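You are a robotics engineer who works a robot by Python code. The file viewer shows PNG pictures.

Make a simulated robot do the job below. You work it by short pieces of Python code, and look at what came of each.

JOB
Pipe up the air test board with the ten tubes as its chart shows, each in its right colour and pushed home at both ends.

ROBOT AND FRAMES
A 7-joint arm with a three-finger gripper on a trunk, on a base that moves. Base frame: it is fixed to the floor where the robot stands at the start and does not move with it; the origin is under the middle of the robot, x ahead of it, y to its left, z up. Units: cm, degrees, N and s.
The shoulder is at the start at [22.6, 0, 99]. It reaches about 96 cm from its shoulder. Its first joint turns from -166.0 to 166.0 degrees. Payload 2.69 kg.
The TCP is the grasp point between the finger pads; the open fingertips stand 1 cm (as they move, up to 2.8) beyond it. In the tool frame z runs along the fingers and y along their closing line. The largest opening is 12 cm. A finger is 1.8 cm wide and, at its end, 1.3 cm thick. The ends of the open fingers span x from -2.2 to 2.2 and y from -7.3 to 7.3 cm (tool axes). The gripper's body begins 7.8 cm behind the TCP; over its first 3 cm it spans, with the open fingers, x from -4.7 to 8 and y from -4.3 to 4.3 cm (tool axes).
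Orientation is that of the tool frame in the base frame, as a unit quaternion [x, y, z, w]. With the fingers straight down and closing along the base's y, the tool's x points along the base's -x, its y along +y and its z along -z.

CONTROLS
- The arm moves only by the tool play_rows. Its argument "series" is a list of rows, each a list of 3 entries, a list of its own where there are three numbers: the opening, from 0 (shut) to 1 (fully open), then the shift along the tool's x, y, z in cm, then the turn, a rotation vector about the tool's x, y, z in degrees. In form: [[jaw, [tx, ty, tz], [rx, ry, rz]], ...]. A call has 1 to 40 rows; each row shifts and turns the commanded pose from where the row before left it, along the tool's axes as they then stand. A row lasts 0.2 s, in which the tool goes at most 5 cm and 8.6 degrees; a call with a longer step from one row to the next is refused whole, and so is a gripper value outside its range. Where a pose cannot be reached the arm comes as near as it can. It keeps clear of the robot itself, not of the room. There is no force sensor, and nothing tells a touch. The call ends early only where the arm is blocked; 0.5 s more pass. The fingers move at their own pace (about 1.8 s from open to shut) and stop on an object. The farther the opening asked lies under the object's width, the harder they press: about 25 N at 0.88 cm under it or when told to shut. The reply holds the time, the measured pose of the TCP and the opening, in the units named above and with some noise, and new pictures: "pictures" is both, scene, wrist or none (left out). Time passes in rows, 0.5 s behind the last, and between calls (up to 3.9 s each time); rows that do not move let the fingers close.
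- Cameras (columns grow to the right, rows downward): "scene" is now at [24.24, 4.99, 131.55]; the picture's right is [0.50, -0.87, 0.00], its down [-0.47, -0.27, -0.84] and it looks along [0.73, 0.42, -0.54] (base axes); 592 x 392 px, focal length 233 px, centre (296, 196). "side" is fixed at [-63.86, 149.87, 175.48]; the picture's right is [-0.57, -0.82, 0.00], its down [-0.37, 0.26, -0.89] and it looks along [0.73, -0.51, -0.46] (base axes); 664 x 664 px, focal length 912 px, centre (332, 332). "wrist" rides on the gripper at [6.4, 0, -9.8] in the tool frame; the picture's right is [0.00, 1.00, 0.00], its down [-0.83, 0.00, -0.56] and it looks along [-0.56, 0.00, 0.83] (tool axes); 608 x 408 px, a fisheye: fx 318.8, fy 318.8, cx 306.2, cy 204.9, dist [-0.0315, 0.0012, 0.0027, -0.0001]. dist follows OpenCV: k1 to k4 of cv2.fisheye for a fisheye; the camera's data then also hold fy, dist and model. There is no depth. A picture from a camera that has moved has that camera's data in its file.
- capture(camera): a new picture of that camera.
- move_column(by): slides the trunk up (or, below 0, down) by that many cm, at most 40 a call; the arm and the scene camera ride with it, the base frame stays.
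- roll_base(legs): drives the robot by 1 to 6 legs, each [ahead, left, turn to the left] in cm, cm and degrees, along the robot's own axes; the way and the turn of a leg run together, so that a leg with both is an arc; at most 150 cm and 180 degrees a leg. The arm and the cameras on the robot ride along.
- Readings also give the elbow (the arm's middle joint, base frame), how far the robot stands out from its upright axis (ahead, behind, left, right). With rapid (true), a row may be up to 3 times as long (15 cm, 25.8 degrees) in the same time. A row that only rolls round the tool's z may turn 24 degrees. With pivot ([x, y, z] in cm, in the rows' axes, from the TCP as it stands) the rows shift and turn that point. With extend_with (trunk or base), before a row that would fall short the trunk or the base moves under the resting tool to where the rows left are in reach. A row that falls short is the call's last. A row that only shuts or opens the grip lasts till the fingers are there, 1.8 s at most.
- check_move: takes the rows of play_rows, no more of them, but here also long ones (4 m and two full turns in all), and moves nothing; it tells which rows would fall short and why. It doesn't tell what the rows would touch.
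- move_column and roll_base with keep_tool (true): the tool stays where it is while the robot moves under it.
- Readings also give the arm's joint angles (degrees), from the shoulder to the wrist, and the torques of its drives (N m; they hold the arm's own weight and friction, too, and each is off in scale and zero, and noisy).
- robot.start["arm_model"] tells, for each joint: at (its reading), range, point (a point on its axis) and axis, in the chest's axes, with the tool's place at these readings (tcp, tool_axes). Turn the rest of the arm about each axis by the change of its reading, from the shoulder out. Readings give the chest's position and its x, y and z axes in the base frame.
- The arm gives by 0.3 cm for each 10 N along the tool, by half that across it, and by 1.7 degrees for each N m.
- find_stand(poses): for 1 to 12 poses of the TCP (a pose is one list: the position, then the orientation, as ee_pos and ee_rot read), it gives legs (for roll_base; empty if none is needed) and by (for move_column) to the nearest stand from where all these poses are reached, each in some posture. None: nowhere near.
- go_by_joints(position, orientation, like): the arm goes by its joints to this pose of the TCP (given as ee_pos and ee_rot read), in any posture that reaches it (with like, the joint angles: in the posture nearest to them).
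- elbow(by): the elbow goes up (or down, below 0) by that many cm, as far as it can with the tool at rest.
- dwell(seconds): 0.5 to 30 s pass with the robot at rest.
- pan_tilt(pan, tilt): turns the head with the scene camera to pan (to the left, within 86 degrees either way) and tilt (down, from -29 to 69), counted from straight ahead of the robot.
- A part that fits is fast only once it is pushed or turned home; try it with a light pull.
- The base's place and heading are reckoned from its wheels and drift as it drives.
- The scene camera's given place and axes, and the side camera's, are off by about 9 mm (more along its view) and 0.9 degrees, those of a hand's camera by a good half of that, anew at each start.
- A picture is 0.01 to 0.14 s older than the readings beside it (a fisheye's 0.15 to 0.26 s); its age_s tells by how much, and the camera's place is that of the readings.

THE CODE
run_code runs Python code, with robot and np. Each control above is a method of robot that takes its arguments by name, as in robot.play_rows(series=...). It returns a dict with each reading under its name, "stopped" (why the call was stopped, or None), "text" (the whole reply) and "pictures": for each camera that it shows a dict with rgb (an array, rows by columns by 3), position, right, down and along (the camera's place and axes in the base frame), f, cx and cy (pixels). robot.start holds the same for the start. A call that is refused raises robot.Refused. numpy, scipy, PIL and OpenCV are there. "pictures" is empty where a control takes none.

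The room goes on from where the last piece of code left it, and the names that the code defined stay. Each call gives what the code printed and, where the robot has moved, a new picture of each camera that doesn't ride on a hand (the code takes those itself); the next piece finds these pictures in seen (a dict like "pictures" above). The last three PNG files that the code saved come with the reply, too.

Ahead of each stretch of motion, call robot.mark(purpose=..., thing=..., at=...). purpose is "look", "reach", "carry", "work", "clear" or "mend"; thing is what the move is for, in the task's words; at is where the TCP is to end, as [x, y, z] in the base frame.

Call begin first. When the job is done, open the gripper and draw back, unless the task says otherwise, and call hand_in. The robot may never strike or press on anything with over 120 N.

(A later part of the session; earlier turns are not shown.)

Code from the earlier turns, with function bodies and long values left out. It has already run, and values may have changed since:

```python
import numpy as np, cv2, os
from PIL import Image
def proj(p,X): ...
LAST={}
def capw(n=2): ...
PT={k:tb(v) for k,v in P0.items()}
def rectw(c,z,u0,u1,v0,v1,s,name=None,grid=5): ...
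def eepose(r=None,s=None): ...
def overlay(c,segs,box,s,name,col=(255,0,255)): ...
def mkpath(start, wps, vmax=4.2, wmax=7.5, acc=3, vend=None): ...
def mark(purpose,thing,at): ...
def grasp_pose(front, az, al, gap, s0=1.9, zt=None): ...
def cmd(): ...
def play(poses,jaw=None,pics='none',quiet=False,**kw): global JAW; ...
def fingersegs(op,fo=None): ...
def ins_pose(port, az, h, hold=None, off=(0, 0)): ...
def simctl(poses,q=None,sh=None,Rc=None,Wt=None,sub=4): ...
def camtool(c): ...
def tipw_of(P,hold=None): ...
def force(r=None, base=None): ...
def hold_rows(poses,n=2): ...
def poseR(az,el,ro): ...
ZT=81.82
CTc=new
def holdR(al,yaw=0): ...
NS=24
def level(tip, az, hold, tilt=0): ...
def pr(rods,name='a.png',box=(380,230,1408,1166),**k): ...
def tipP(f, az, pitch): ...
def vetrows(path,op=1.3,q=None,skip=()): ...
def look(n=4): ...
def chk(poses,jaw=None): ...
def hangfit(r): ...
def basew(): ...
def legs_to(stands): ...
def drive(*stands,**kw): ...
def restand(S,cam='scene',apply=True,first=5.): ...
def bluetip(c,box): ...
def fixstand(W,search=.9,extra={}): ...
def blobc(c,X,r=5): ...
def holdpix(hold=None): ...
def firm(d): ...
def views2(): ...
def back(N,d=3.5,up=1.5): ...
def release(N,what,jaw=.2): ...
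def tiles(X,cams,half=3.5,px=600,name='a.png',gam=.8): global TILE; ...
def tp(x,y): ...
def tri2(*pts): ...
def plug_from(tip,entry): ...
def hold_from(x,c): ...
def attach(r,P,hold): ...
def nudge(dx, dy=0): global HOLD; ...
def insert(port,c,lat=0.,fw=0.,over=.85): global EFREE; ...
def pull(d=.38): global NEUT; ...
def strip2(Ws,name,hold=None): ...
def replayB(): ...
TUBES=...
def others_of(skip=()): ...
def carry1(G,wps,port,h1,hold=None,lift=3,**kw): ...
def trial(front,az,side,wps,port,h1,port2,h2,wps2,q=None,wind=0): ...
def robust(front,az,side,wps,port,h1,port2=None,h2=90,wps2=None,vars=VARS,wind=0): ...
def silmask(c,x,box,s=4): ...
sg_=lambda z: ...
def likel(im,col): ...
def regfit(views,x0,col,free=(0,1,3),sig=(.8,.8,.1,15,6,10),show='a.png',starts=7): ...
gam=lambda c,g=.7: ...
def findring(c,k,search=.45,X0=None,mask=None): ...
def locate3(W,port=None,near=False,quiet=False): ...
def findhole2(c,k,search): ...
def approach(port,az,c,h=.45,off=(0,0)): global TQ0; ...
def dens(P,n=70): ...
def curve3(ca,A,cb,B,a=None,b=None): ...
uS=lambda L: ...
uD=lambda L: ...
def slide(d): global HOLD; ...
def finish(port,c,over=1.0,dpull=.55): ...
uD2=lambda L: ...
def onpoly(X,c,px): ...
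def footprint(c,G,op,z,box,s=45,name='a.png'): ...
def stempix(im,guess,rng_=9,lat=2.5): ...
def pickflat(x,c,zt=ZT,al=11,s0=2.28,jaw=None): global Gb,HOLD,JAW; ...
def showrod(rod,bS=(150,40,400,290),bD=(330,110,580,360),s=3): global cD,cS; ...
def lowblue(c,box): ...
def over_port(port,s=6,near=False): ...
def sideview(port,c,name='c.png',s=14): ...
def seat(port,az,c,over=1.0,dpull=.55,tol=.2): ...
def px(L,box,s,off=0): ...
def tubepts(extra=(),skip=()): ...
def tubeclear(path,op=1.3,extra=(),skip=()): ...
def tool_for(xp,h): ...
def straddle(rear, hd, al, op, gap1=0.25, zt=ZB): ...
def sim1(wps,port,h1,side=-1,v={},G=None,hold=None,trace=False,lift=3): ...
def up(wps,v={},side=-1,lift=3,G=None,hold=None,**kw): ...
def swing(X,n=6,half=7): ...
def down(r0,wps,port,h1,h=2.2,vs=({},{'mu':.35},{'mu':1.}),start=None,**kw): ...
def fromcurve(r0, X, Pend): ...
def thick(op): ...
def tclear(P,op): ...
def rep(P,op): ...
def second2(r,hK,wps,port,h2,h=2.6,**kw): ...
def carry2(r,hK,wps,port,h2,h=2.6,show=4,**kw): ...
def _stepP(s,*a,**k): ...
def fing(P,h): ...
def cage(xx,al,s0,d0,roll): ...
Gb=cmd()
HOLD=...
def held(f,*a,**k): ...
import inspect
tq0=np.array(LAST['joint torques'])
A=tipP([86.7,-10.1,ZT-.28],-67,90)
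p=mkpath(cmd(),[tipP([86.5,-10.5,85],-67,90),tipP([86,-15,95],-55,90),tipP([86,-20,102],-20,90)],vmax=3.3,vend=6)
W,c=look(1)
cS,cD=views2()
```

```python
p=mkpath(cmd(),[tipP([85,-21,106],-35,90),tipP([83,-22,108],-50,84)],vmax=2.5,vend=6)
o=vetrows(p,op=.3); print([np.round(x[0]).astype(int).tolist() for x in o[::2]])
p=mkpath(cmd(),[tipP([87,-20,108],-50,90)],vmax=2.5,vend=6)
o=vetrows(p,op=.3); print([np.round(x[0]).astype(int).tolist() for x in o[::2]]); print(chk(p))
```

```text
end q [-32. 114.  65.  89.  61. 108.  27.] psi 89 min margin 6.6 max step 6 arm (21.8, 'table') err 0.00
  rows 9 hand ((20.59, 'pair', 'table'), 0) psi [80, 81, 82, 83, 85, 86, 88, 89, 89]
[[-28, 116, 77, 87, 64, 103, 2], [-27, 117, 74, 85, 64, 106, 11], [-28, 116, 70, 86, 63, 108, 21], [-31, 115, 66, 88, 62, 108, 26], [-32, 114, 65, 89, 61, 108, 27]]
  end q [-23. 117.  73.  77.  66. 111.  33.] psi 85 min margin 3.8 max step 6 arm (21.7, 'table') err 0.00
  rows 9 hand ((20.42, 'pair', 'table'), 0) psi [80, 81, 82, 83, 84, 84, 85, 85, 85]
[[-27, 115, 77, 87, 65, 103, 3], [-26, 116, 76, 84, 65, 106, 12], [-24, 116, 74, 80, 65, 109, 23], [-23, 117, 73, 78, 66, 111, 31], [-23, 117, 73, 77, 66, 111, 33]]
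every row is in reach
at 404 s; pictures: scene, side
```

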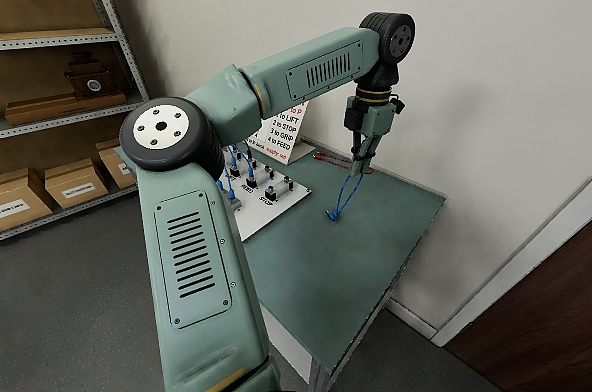

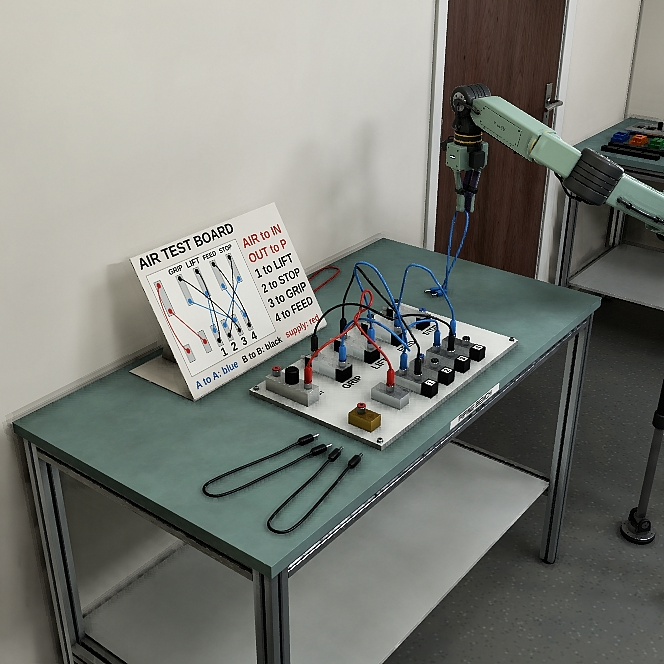

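```python
p=mkpath(cmd(),[tipP([85,-21,106.5],-35,87),tipP([82,-22.5,109.3],-53,80)],vmax=2.5,vend=6)
o=vetrows(p,op=.3); print(chk(p))
play(hold_rows(p,1),0)
W,c=look(1); cS,cD=views2()
Image.fromarray(W['rgb']).save('a.png'); tiles(np.array([82,-22,96.]),[cS,cD],17,600,'b.png')
```

```text
end q [-34. 113.  62.  90.  59. 107.  30.] psi 93 min margin 7.6 max step 6 arm (21.8, 'table') err 0.00
  rows 9 hand ((20.64, 'pair', 'table'), 0) psi [80, 81, 83, 85, 88, 90, 91, 92, 93]
every row is in reach
t 406.0 tcp [ 81.59 -22.13 112.28] err [-0.03  0.   -0.13] rot err [0.14 0.05 0.18] open 0.45 
   q [-33.9, 112.5, 61.7, 89.9, 59.4, 107.4, 29.8] psi 93 cz 103.11 tq [-0.2, 15.1, -9.43, -2.2, -0.03, -0.25, -0.19]
at 407 s; pictures: scene, side, a.png, b.png
```

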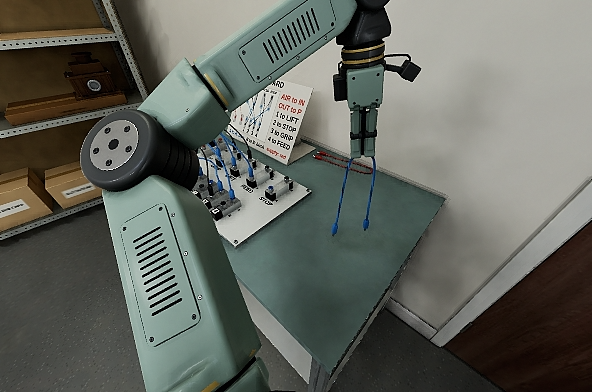

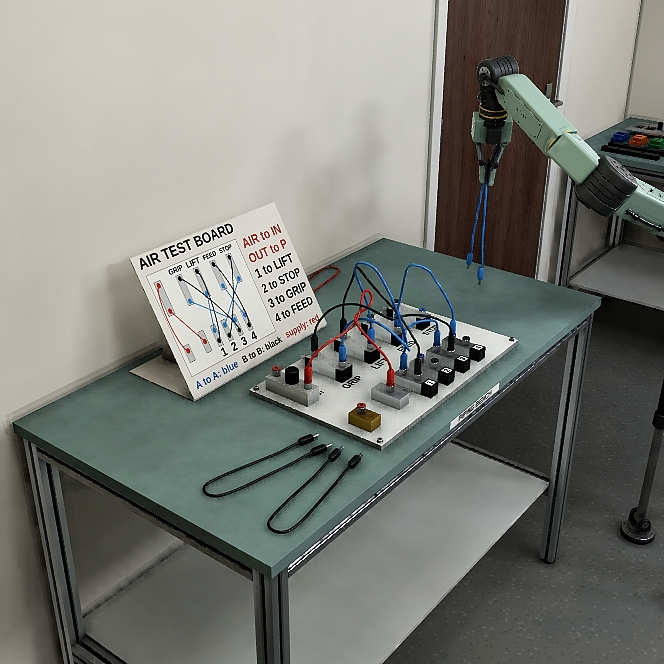

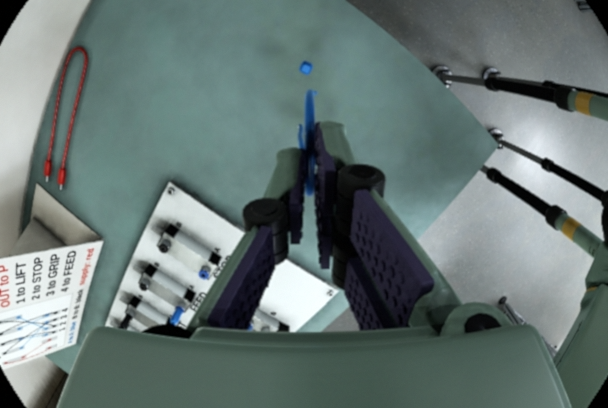

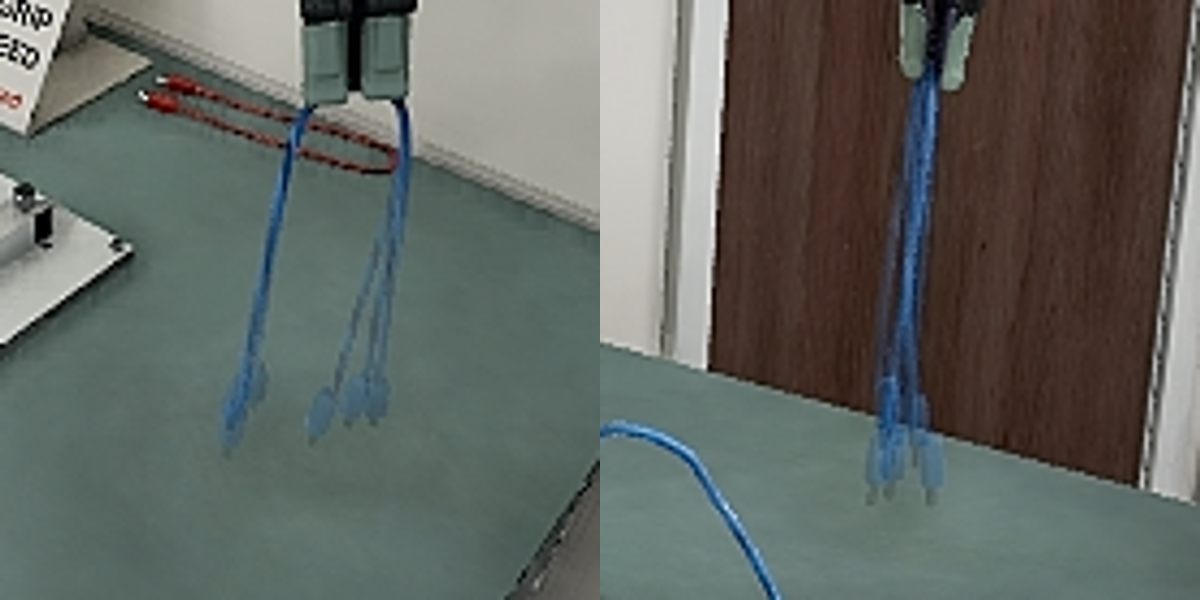

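```python
p=mkpath(cmd(),[tipP([77.5,-25,108.6],-58,80),tipP([79.5,-24,106],-60,82),tipP([88,-19.3,100],-60,88),tipP([95,-15.5,91],-60,90),tipP([98,-13.8,ZT+.7],-60,90)],vmax=2.8,vend=6)
o=vetrows(p,op=.5); print(chk(p))
if 'every' in chk(p):
    play(hold_rows(p,1),0)
    W,c=look(2); cS,cD=views2()
    Image.fromarray(W['rgb']).save('a.png'); rectw(cS,ZT+.5,65,105,-38,0,20,'b.png')
```

```text
end q [-12.  96.  89.  64.  86.  94.  54.] psi 88 min margin 7.6 max step 5 arm (17.5, 'table') err 0.01
  rows 19 hand ((0.7, 'pair', 'table'), 18) psi [93, 94, 92, 90, 89, 88, 88, 88, 88, 88]
every row is in reach
t 416.1 tcp [ 97.94 -13.74  85.56] err [-0.01  0.13 -0.11] rot err [-0.26 -0.03  0.57] open 0.45 
   q [-11.3, 95.7, 89.0, 63.4, 85.3, 93.6, 54.5] psi 88 cz 103.11 tq [-1.0, 21.16, -8.94, -0.12, 0.19, -0.14, -0.2]
at 416 s; pictures: scene, side, a.png, b.png
```

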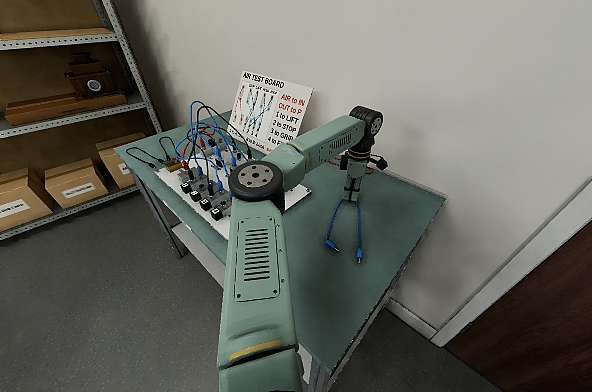

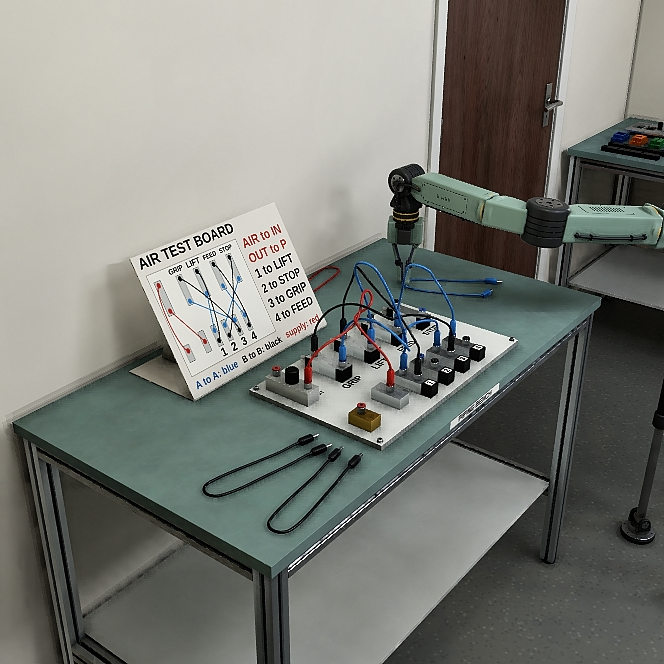

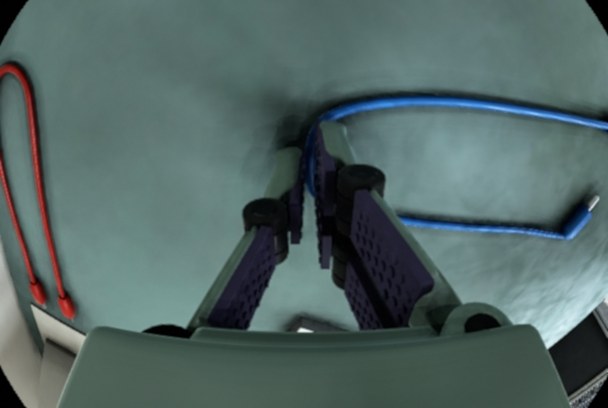

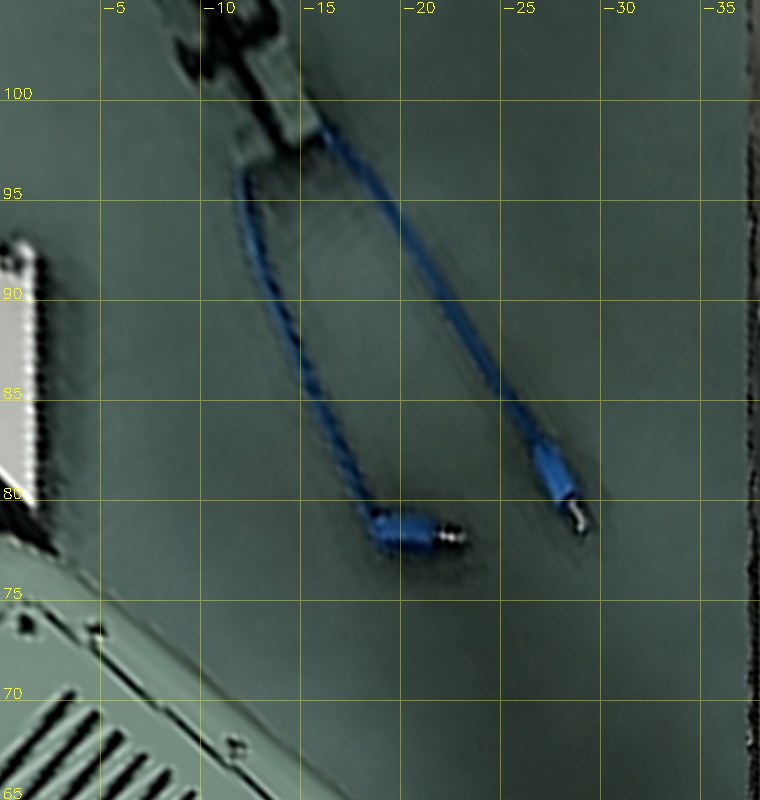

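```python
p=mkpath(cmd(),[tipP([101.2,-12.3,ZT+.5],-60,90)],vmax=2.,vend=4)
o=vetrows(p,op=.5); print(chk(p))
if 'every' in chk(p):
    play(p,0,quiet=True)
    N=cmd(); mark('clear','last blue tube, its loop',N[0]+[-4,-2,6]); play([N],[.19])
    cS,cD=views2(); rectw(cS,ZT+.5,65,105,-38,0,20,'b.png')
```

```text
end q [-4. 95. 90. 50. 86. 94. 61.] psi 88 min margin 21.4 max step 5 arm (17.2, 'table') err 0.02
  rows 5 hand ((0.5, 'pair', 'table'), 4) psi [88, 88, 88, 88, 88]
every row is in reach
t 418.3 tcp [101.03 -12.38  85.39] err [-0.12 -0.02 -0.08] rot err [-0.25 -0.03  0.42] open 2.24 
   q [-4.0, 95.4, 89.9, 49.2, 86.0, 93.9, 61.5] psi 88 cz 103.11 tq [-1.09, 23.08, -8.2, 1.06, 0.03, -0.02, -0.19]
at 418 s; pictures: scene, side, b.png
```

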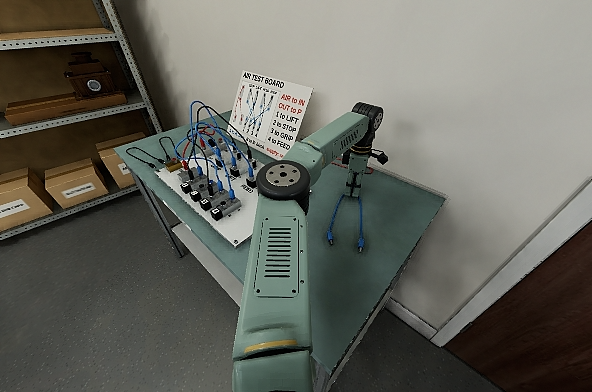

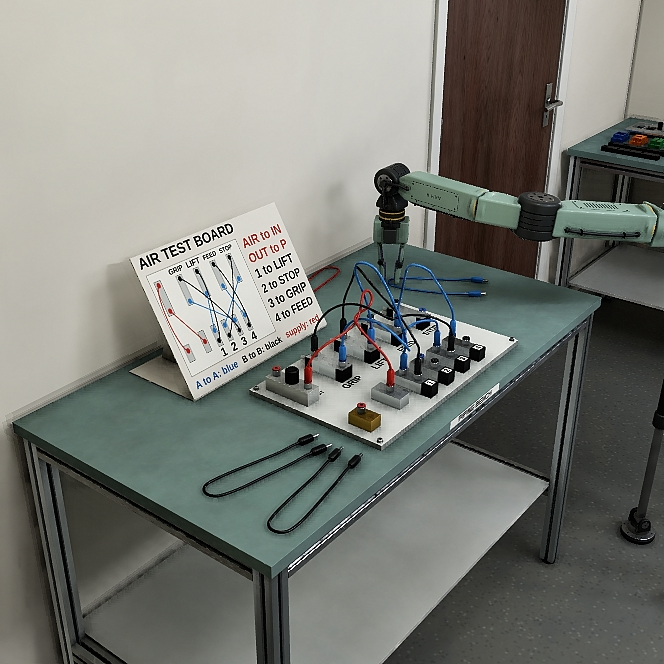

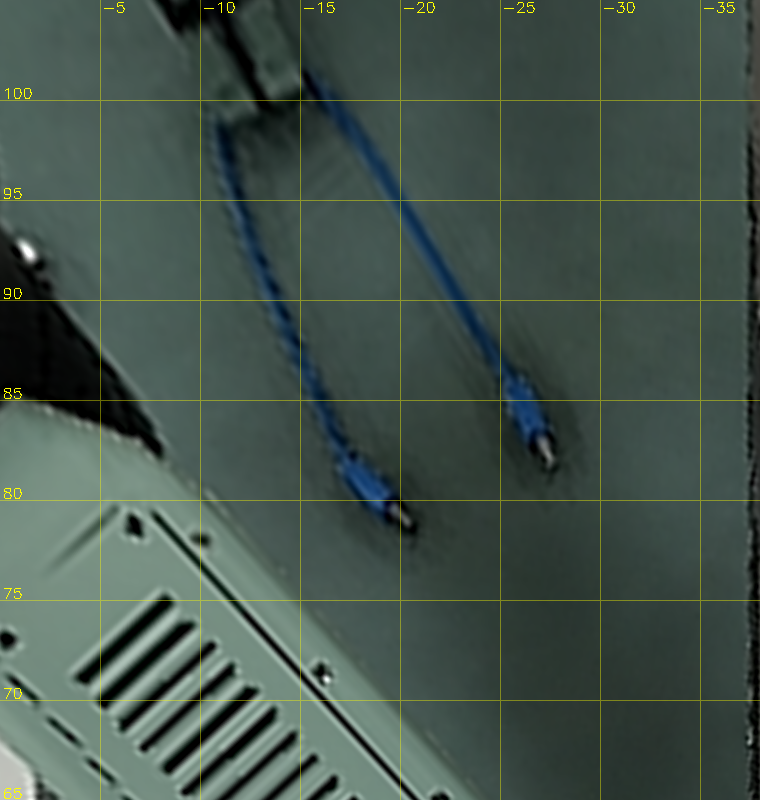

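```python
bS=(170,85,270,225); bD=(320,250,490,400)
def drawT(c,box,s,T=None):
    T=T or TUBES; im=np.array(Image.fromarray(gam(c)['rgb']).crop(box).resize(((box[2]-box[0])*s,(box[3]-box[1])*s),Image.BICUBIC))
    for k,X in T.items():
        X=X if isinstance(X,np.ndarray) else np.vstack([X.p1,X.pts()[:NS+1]])
        q=(proj(c,X)+.5-np.array(box[:2]))*s-.5
        for a in q: cv2.circle(im,tuple(int(round(t)) for t in a),2,(255,255,0),-1)
    return im
Image.fromarray(drawT(cS,bS,8)).save('a.png'); Image.fromarray(drawT(cD,bD,7)).save('b.png')
print({k:type(v).__name__ for k,v in TUBES.items()})
```

```text
{'R1': 'ndarray', 'GA': 'ndarray', 'GB': 'ndarray', 'LA': 'ndarray', 'LB': 'ndarray', 'FA': 'ndarray'}
at 418 s; pictures: a.png, b.png
```

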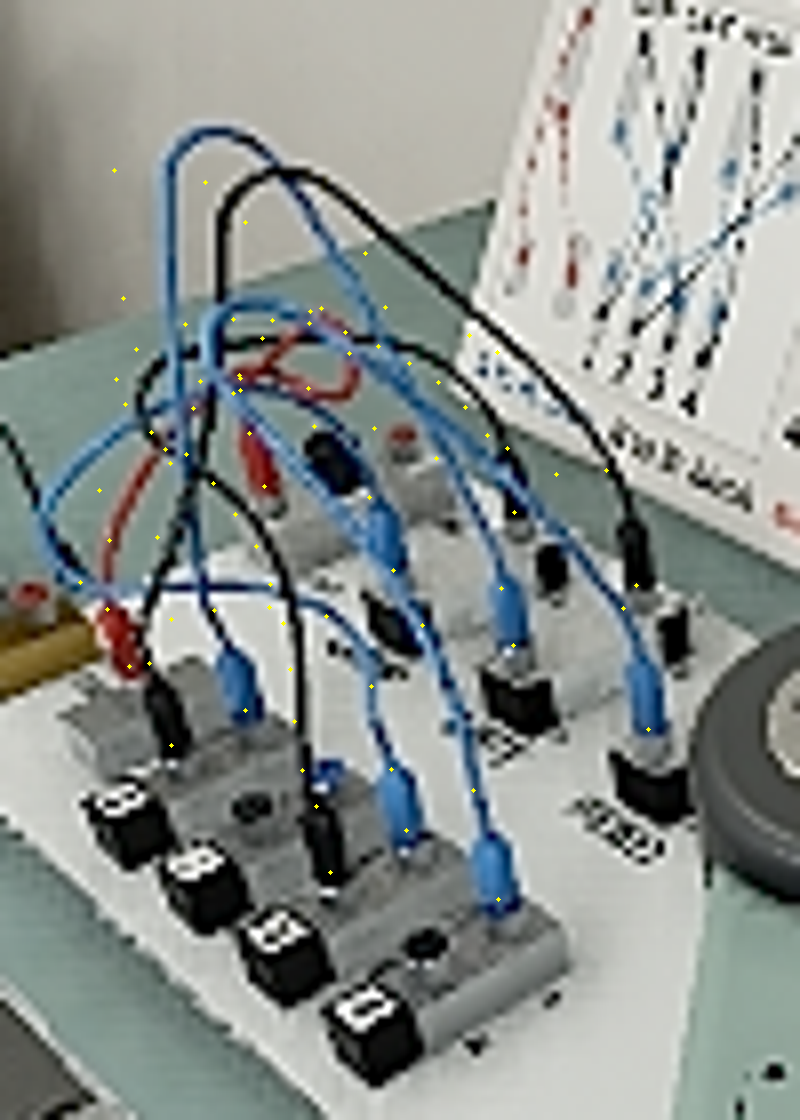

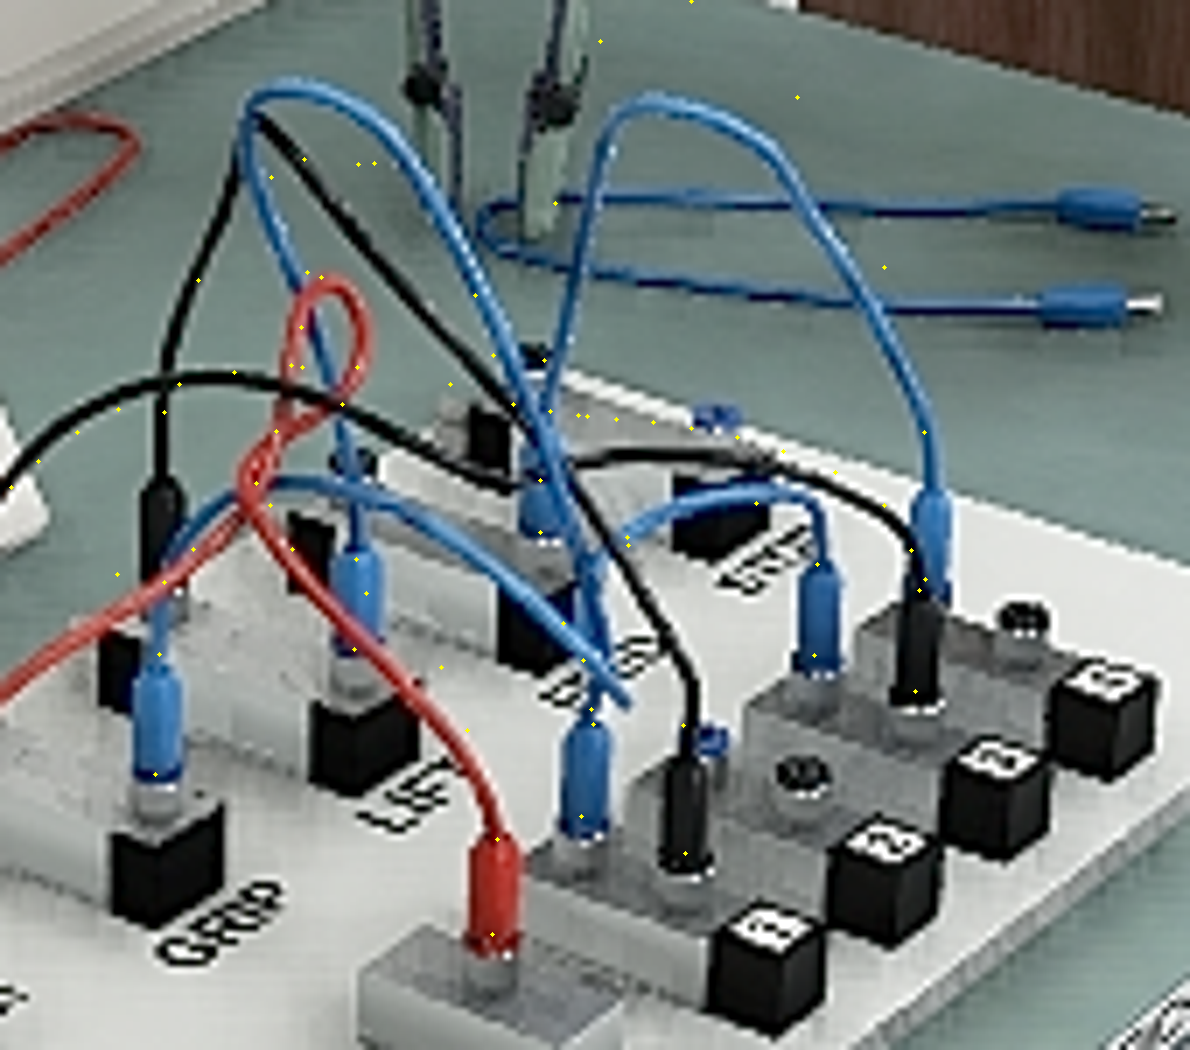

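```python
T2={}
def tr(name,A,B,a,b): T2[name]=curve3(cS,px(A,bS,8),cD,px(B,bD,7),a,b)
tr('FA',[(490,835),(470,730),(430,640),(370,545),(290,455),(225,390),(208,345),(225,310),(270,302),(340,335),(420,405),(510,485),(600,580),(645,655)],[(932,490),(925,420),(880,310),(820,210),(760,135),(660,100),(615,125),(595,190),(570,300),(548,410),(541,450)],'4A','FA')
tr('LA',[(228,650),(203,590),(190,490),(178,380),(170,280),(168,180),(200,135),(250,140),(300,200),(370,320),(440,445),(490,545),(505,585)],[(590,720),(595,620),(580,530),(540,430),(480,290),(420,170),(350,105),(280,90),(248,125),(255,200),(300,295),(340,410),(355,500),(357,550)],'1A','LA')
tr('LB',[(158,675),(148,620),(175,530),(200,460),(215,370),(220,280),(222,215),(255,180),(310,178),(390,240),(480,320),(570,405),(620,475),(633,520)],[(686,760),(693,690),(660,620),(600,530),(530,420),(440,320),(350,215),(270,125),(245,135),(228,210),(185,310),(165,390),(162,480)],'1B','LB')
tr('GB',[(320,805),(303,750),(297,650),(285,560),(250,505),(200,475),(155,440),(142,400),(165,365),(240,345),(340,340),(420,352),(480,395),(507,450)],[(920,590),(910,530),(860,495),(780,465),(680,455),(590,462),(510,487),(450,465),(380,425),(300,390),(210,378),(120,395),(40,450),(-20,530),(-35,590)],'3B','GB')
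tr('GA',[(395,770),(372,715),(372,665),(330,612),(270,590),(180,585),(100,595),(60,570),(45,520),(80,465),(150,415),(230,385),(300,400),(355,450),(380,505)],[(820,565),(818,510),(780,490),(700,500),(630,530),(595,575),(603,640),(628,700),(570,640),(480,560),(390,505),(300,482),(220,505),(170,570),(158,660)],'3A','GA')
Image.fromarray(np.hstack([drawT(cS,bS,6,T2),np.pad(drawT(cD,bD,5,T2),((0,90),(0,0),(0,0)))])).save('a.png')
```

```text
length 43.2 [[69, 11, 90], [70, 12, 96], [70, 16, 101], [69, 21, 105], [73, 22, 105], [76, 19, 101], [79, 16, 96], [80, 15, 90]]
length 42.3 [[69, 29, 91], [70, 30, 97], [72, 31, 102], [74, 33, 107], [79, 33, 107], [79, 30, 102], [80, 27, 96], [80, 25, 91]]
length 42.6 [[66, 29, 90], [69, 29, 96], [72, 30, 100], [75, 33, 105], [80, 31, 106], [83, 28, 101], [86, 26, 96], [88, 25, 91]]
length 42.4 [[66, 17, 91], [68, 20, 95], [71, 26, 96], [71, 31, 98], [74, 35, 100], [79, 34, 99], [85, 34, 96], [87, 35, 91]]
length 41.6 [[69, 17, 90], [71, 21, 93], [70, 27, 94], [67, 32, 93], [67, 35, 96], [72, 35, 98], [78, 35, 96], [80, 35, 91]]
at 418 s; pictures: a.png
```

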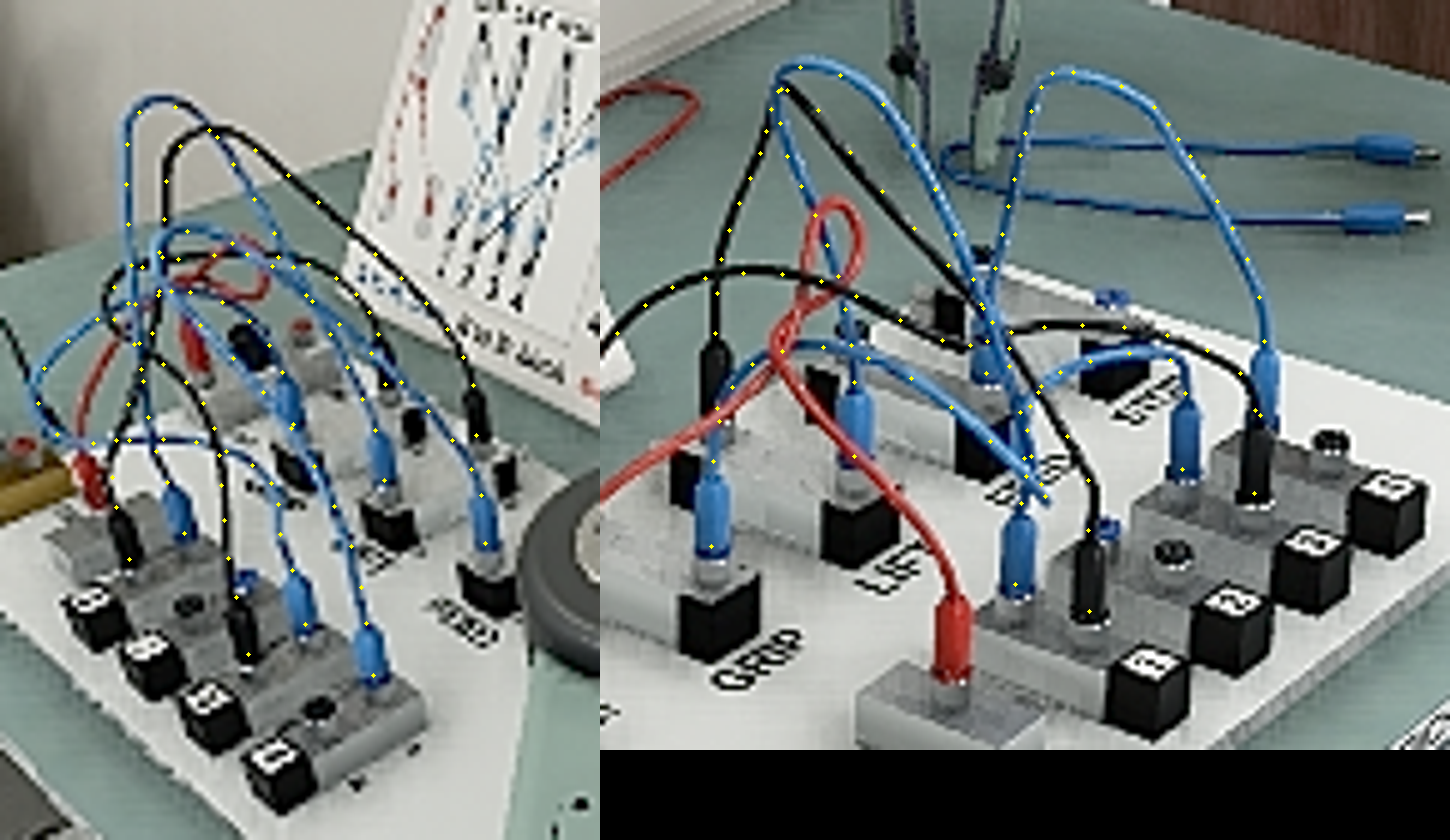

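```python
TUBES.update(T2)
G=grasp_pose([79.8,-19.3,ZT+.62],-140,9.5,.03,2.35)
xg=np.array([79.8,-19.3,ZT+.62,-140,0,0.])
Hh=(np.array([-2.2,-.09,2.93]),holdR(9.5) if 0 else HOLD[1]); print(HOLD[1])
Rp=poseR(-140,0,0); Hh=(G[1].T@(xg[:3]-G[0]),G[1].T@Rp); print(Hh)
res={}
for nm,wps,h1 in [('a',[([78,-14,90],35,55),([79,-2,95],20,15)],15),('b',[([78,-14,90],45,55),([79,-2,95],45,15)],45),('c',[([78,-14,90],55,55),([79,-2,95],80,15)],85)]:
    print(nm)
    for v in [{},{'mu':.3}]:
        r,path=sim1(wps,'SA',h1,-1,v,G,Hh,trace=not v)
        if not v: res[nm]=r; print('   ',np.round(r.pts()[:NS+1:3]).astype(int).tolist())
pr(list(res.values()))
```

```text
[[-0.98 -0.01 -0.19]
 [-0.01  1.    0.  ]
 [ 0.19  0.   -0.98]]
(array([-2.39, -0.08,  3.31]), array([[-0.99,  0.  , -0.17],
       [-0.  ,  1.  ,  0.  ],
       [ 0.17, -0.  , -0.99]]))
a
  free plug [[85, -21, 82], [84, -21, 82], [84, -21, 82], [84, -21, 82], [84, -21, 82], [84, -20, 82], [84, -18, 82], [84, -15, 82], [85, -15, 82]]
  apex [[99, -6, 82], [98, -5, 82], [98, -5, 82], [97, -4, 82], [94, -2, 83], [95, -1, 86], [95, -1, 89], [96, 2, 88]]
{} free end front [ 81.2 -14.8  82.5] az -125 el -0 (8.8, 'cam', 'screws') (-77, -6)
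    [[80, 5, 90], [84, 5, 93], [89, 4, 91], [94, 5, 88], [97, 4, 84], [94, 0, 82], [90, -4, 82], [86, -8, 82], [83, -12, 82]]
{'mu': 0.3} free end front [ 83.6 -17.8  82.4] az -111 el -0 (9.46, 'cam', 'screws') (-80, -14)
b
  free plug [[85, -21, 82], [84, -21, 82], [84, -21, 82], [84, -21, 82], [84, -20, 82], [84, -17, 82], [86, -13, 82], [86, -11, 82], [86, -10, 82]]
  apex [[99, -6, 82], [98, -5, 82], [97, -5, 82], [96, -3, 82], [93, 0, 83], [93, 2, 87], [93, 7, 88], [94, 9, 86]]
{} free end front [ 83.7 -11.   82.5] az -118 el 0 (5.75, 'cam', 'SB') (-88, -1)
    [[80, 5, 90], [84, 7, 93], [89, 8, 92], [93, 10, 88], [96, 10, 84], [94, 6, 83], [91, 1, 83], [88, -4, 83], [85, -9, 82]]
{'mu': 0.3} free end front [ 84.2 -16.3  82.4] az -112 el -0 (8.73, 'cam', 'screws') (-85, -30)
c
  free plug [[85, -21, 82], [84, -21, 82], [84, -21, 82], [84, -21, 82], [83, -20, 82], [84, -18, 82], [84, -15, 82], [85, -9, 82], [85, -8, 82], [86, -7, 82]]
  apex [[99, -6, 82], [98, -5, 82], [97, -5, 82], [95, -3, 82], [93, 0, 83], [91, 2, 85], [89, 6, 86], [89, 11, 88]]
{} free end front [84.8 -8.3 82.5] az -111 el 0 (3.97, 'pair', 'screws') (-98, -8)
    [[80, 5, 90], [83, 8, 93], [87, 11, 92], [91, 13, 89], [94, 14, 84], [92, 10, 83], [90, 5, 83], [88, -1, 83], [86, -6, 82]]
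{'mu': 0.3} free end front [ 85.5 -10.   82.5] az -108 el 0 (4.79, 'cam', 'SB') (-95, -22)
at 418 s; pictures: a.png
```

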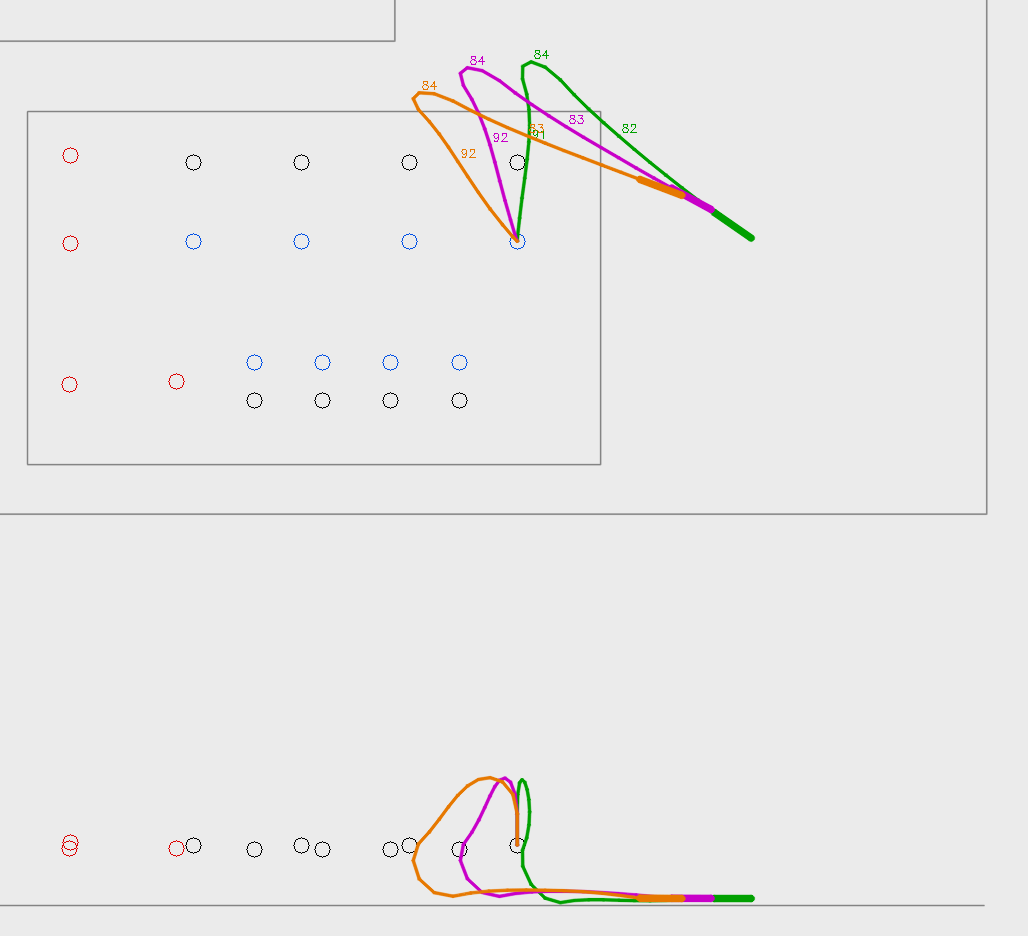

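```python
N=cmd(); G=grasp_pose([79.8,-19.3,ZT+.62],-138,9.5,.03,2.35); pre=(G[0]-G[1][:,2]*7,G[1])
path=mkpath(N,[(N[0]+[-.3,-.1,3],N[1]),tipP([94,-14,90],-25,92),pre],wmax=7.8)
o=vetrows(path,op=2.4)
q=simctl(mkpath(pre,[G]),o[-1][0])[-1][0]
p2=carry1(G,[([78,-14,90],35,55),([79,-2,95],20,15)],'SA',15,Hh); vetrows(p2,q=q); tubeclear(p2)
print(chk(path))
mark('reach','blue tube end for STOP A',G[0]); play(hold_rows(path),.22)
W,c=look(3); x=regfit([c],xg,'blue'); print(x)
```

```text
end q [-32. 105.  87.  92.  67.  98. -57.] psi 81 min margin 14.9 max step 10 arm (17.4, 'table') err 0.01
  rows 17 hand ((1.35, 'pair', 'table'), 0) psi [88, 88, 87, 86, 84, 83, 82, 81, 81]
  end q [-82.  80.  91. 117. 113.  14. -14.] psi 99 min margin 15.6 max step 10 arm (11.4, 'table') err 0.01
  rows 17 hand ((0.85, 'pair', 'table'), 0) psi [81, 80, 79, 80, 83, 90, 98, 102, 99]
  tubes {'R1': (23.7, 16, 'single'), 'GA': (10.7, 16, 'box'), 'GB': (10.8, 16, 'box'), 'LA': (18.0, 16, 'single'), 'LB': (19.4, 16, 'single'), 'FA': (4.3, 16, 'box')}
every row is in reach
t 422.2 tcp [ 82.82 -16.7   92.03] err [-0.04 -0.05 -0.19] rot err [-0.07  0.04  0.3 ] open 2.64 
   q [-32.3, 104.3, 86.0, 92.2, 67.6, 98.4, -56.9] psi 82 cz 103.31 tq [-1.13, 17.28, -10.51, -1.29, -0.28, 0.1, -0.16]
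region fit [  79.16  -19.73   82.44 -133.04    0.      0.  ] score 54.0
[  79.16  -19.73   82.44 -133.04    0.      0.  ]
at 422 s; pictures: scene, side, a.png
```

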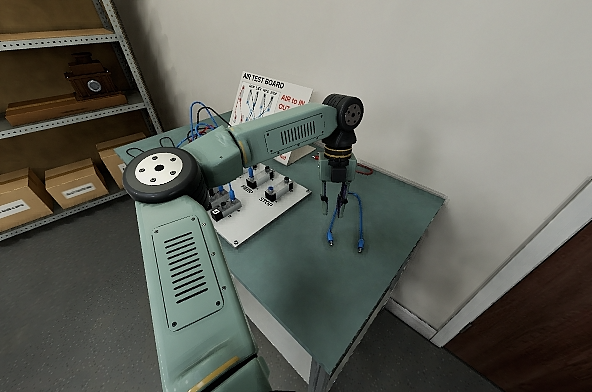

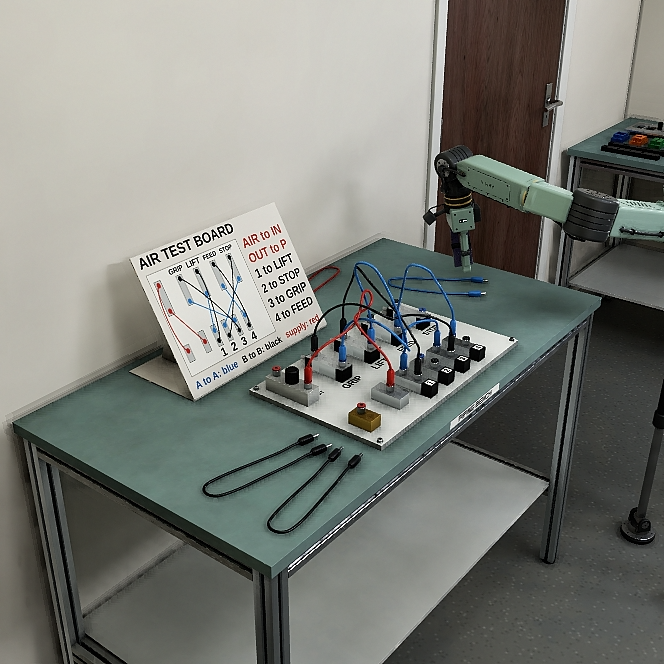

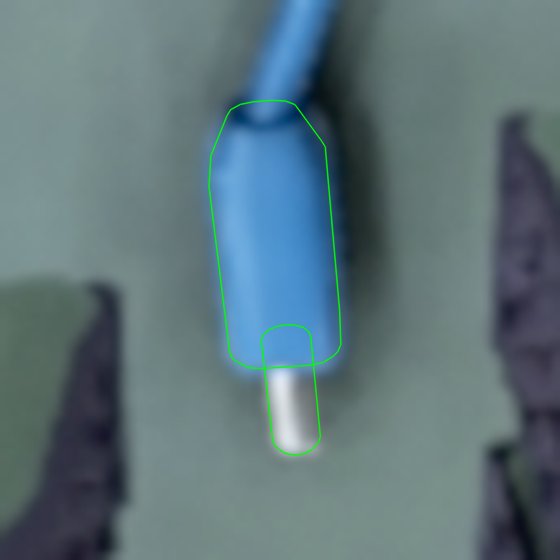

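```python
xa,cb=pickflat(x,c,zt=ZT-.08,al=9.5,s0=2.35); print(HOLD[0])
```

```text
grasp [ 81.2  -17.62  85.23] [(-0.05, 'pair', 'table'), (11.6, 'cam', 'board'), (12.33, 'cam', 'screws')]
t 424.3 tcp [ 81.28 -17.62  85.26] err [ 0.08 -0.01  0.03] rot err [-0.08  0.05  0.16] open 2.64 
   q [-35.3, 99.4, 90.4, 99.2, 72.2, 92.1, -64.2] psi 83 cz 103.3 tq [-0.72, 17.57, -11.15, -0.57, -0.21, 0.12, -0.13]
in hand: front [-2.35  0.02  3.17] lean 9.4 yaw 0.1 s0 2.29
moved [0.1  0.08]
shift [ 0.11 -0.03  0.  ]
t 425.2 tcp [ 81.39 -17.71  85.08] err [ 0.08 -0.07 -0.15] rot err [-0.08  0.05  0.16] open 1.32 
   q [-35.1, 99.4, 90.5, 99.2, 72.3, 92.1, -64.2] psi 83 cz 103.3 tq [-0.36, 16.43, -10.63, -0.57, -0.08, -0.03, -0.19]
hold [-2.47 -0.05  3.18  9.52  0.6 ] +- [0.05 0.02 0.07 0.6  1.  ] res [ 0.05 -0.23 -0.05  0.26  0.21  0.2  -0.05]
[-2.47 -0.05  3.18]
at 425 s; pictures: scene, side, a.png
```

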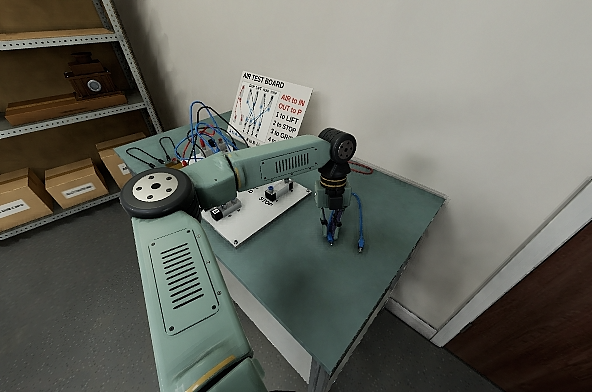

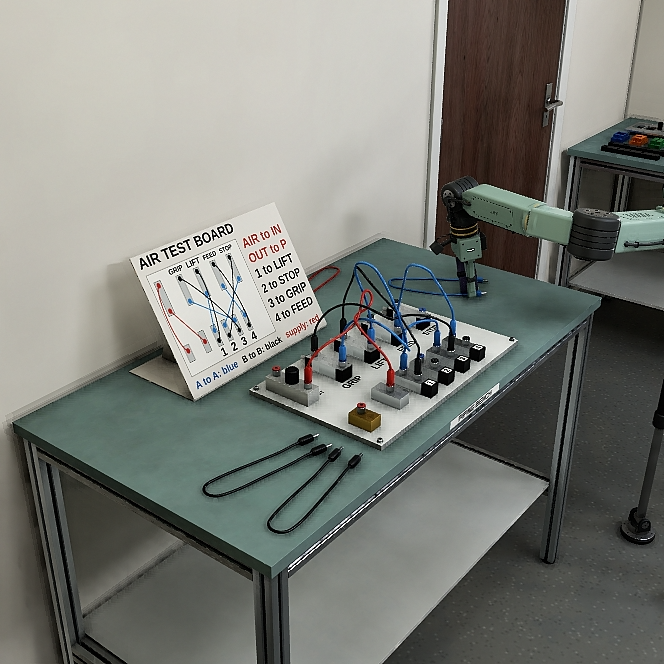

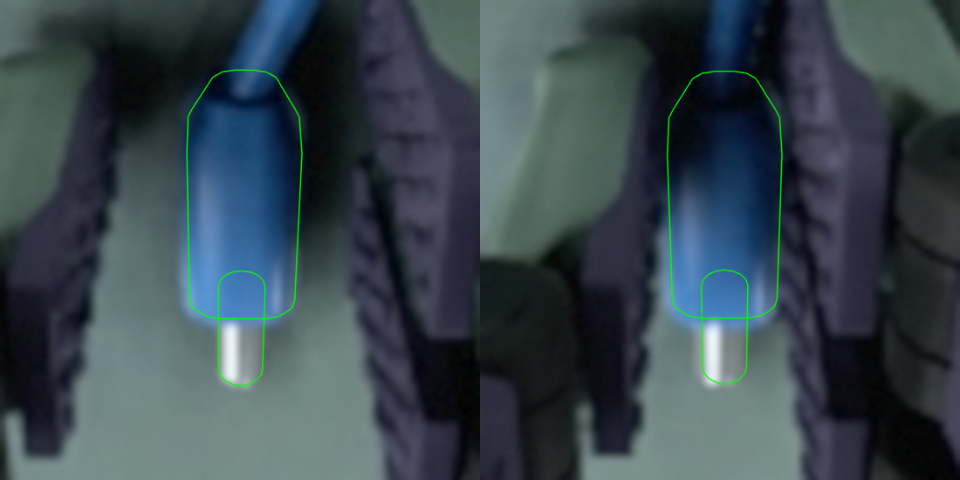

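```python
path=mkpath(Gb,[(Gb[0]+[0,0,3],Gb[1]),level([78,-14,90],38,HOLD,55),level([79,-2,94.5],20,HOLD,15),ins_pose('SA',15,2.2)],vend=5)
o=vetrows(path); tubeclear(path); t=chk(path); print(t)
if 'every' in t:
    mark('carry','blue tube end to STOP A',ins_pose('SA',15,-1.5)[0]); play(hold_rows(path),0)
    W,c=over_port('SA'); sideview('SA',c)
```

```text
end q [-82.  80.  92. 117. 114.  13. -14.] psi 98 min margin 15.7 max step 9 arm (10.7, 'table') err 0.01
  rows 18 hand ((0.79, 'pair', 'table'), 0) psi [82, 82, 80, 80, 84, 90, 98, 102, 99]
  tubes {'R1': (23.9, 17, 'single'), 'GA': (10.5, 17, 'box'), 'GB': (10.6, 17, 'box'), 'LA': (17.8, 17, 'single'), 'LB': (19.2, 17, 'single'), 'FA': (4.1, 17, 'box')}
every row is in reach
t 429.3 tcp [77.53  4.9  93.93] err [-0.04  0.2  -0.05] rot err [-0.16 -0.21  0.01] open 1.32 
   q [-81.6, 79.5, 91.5, 116.2, 112.2, 13.4, -11.7] psi 98 cz 103.28 tq [-0.51, 13.18, -12.38, 2.76, 0.27, -1.79, -0.22]
seen ['2A', 'SA'] corr [-0.26  0.16  0.19 -0.08  0.02  0.34] res 0.29
tip rel SA [-0.07  0.25  1.82] axis [-0.01  0.   -1.  ]
stem seen minus model {'front': array([-0.25,  0.75]), 'tip': array([-0.22,  0.25])}
at 429 s; pictures: scene, side, b.png, a.png, c.png
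```

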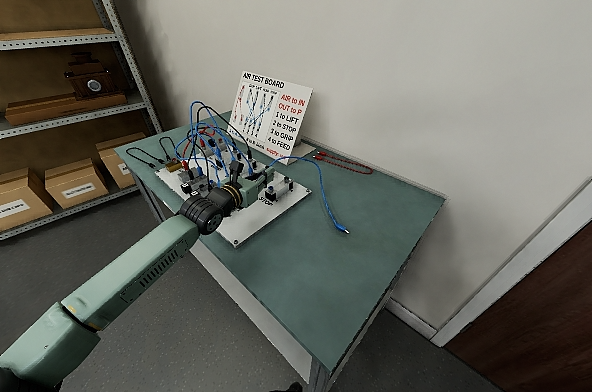

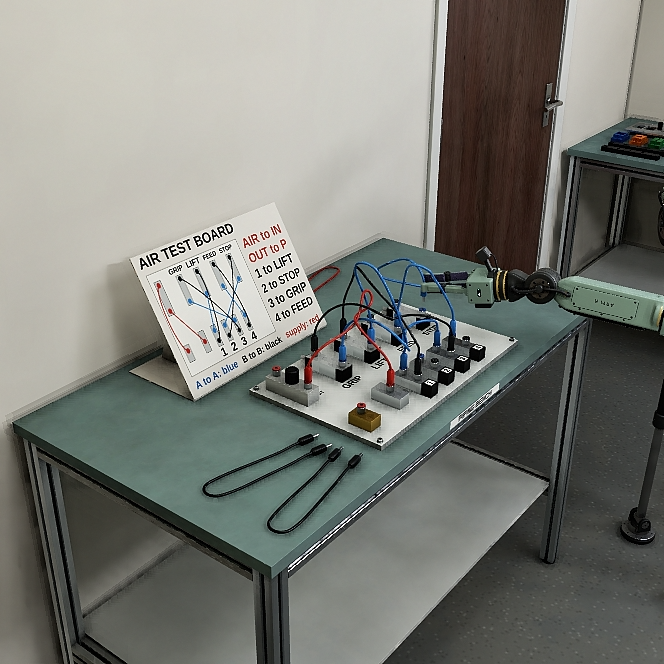

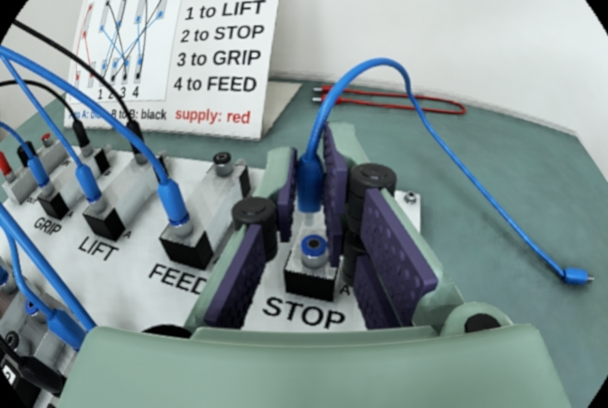

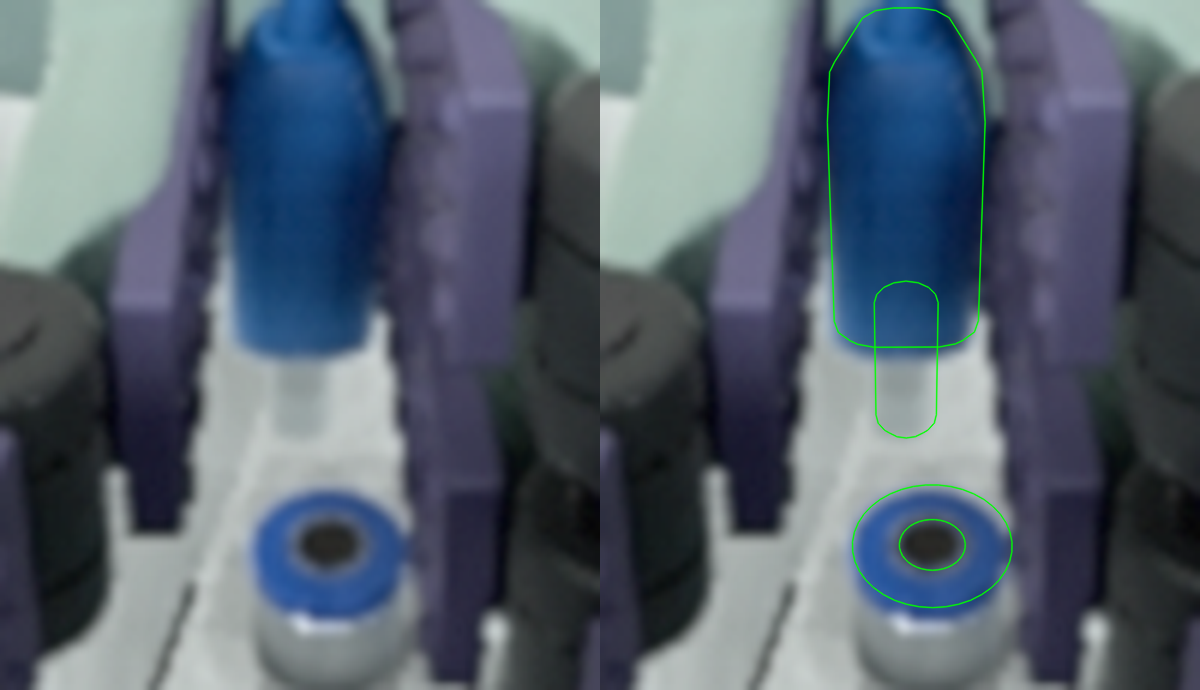

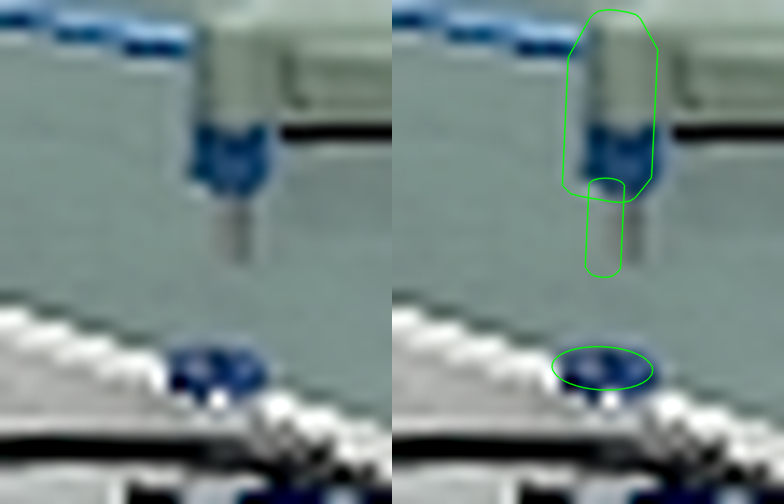

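```python
nudge(-.45,.3); slide(.2)
mark('work','push blue tube end home in STOP A',ins_pose('SA',15,-1.5)[0])
W,c,ok=approach('SA',15,c); sideview('SA',c); print(ok, 'cmd tip',tipw_of(cmd())[0]-PT['SA'],'ee tip',tipw_of(eepose())[0]-PT['SA'])
```

```text
HOLD [-2.36 -0.08  3.01]
home clearance [(0.14, 'pair', 'SA'), (1.51, 'pair', 'cylS'), (3.22, 'box', '4Aplug')]
no marks seen
  SA ncc 0.98 [ 0.12 -0.18]
seen ['SA'] corr [-0.18  0.05 -0.   -0.02 -0.07  0.01] res 0.01
tip rel SA [-0.09 -0.07  0.57] axis [ 0.01 -0.   -1.  ]
True cmd tip [ 0.06 -0.25  0.83] ee tip [ 0.16 -0.17  0.84]
at 431 s; pictures: scene, side, a.png, c.png
```

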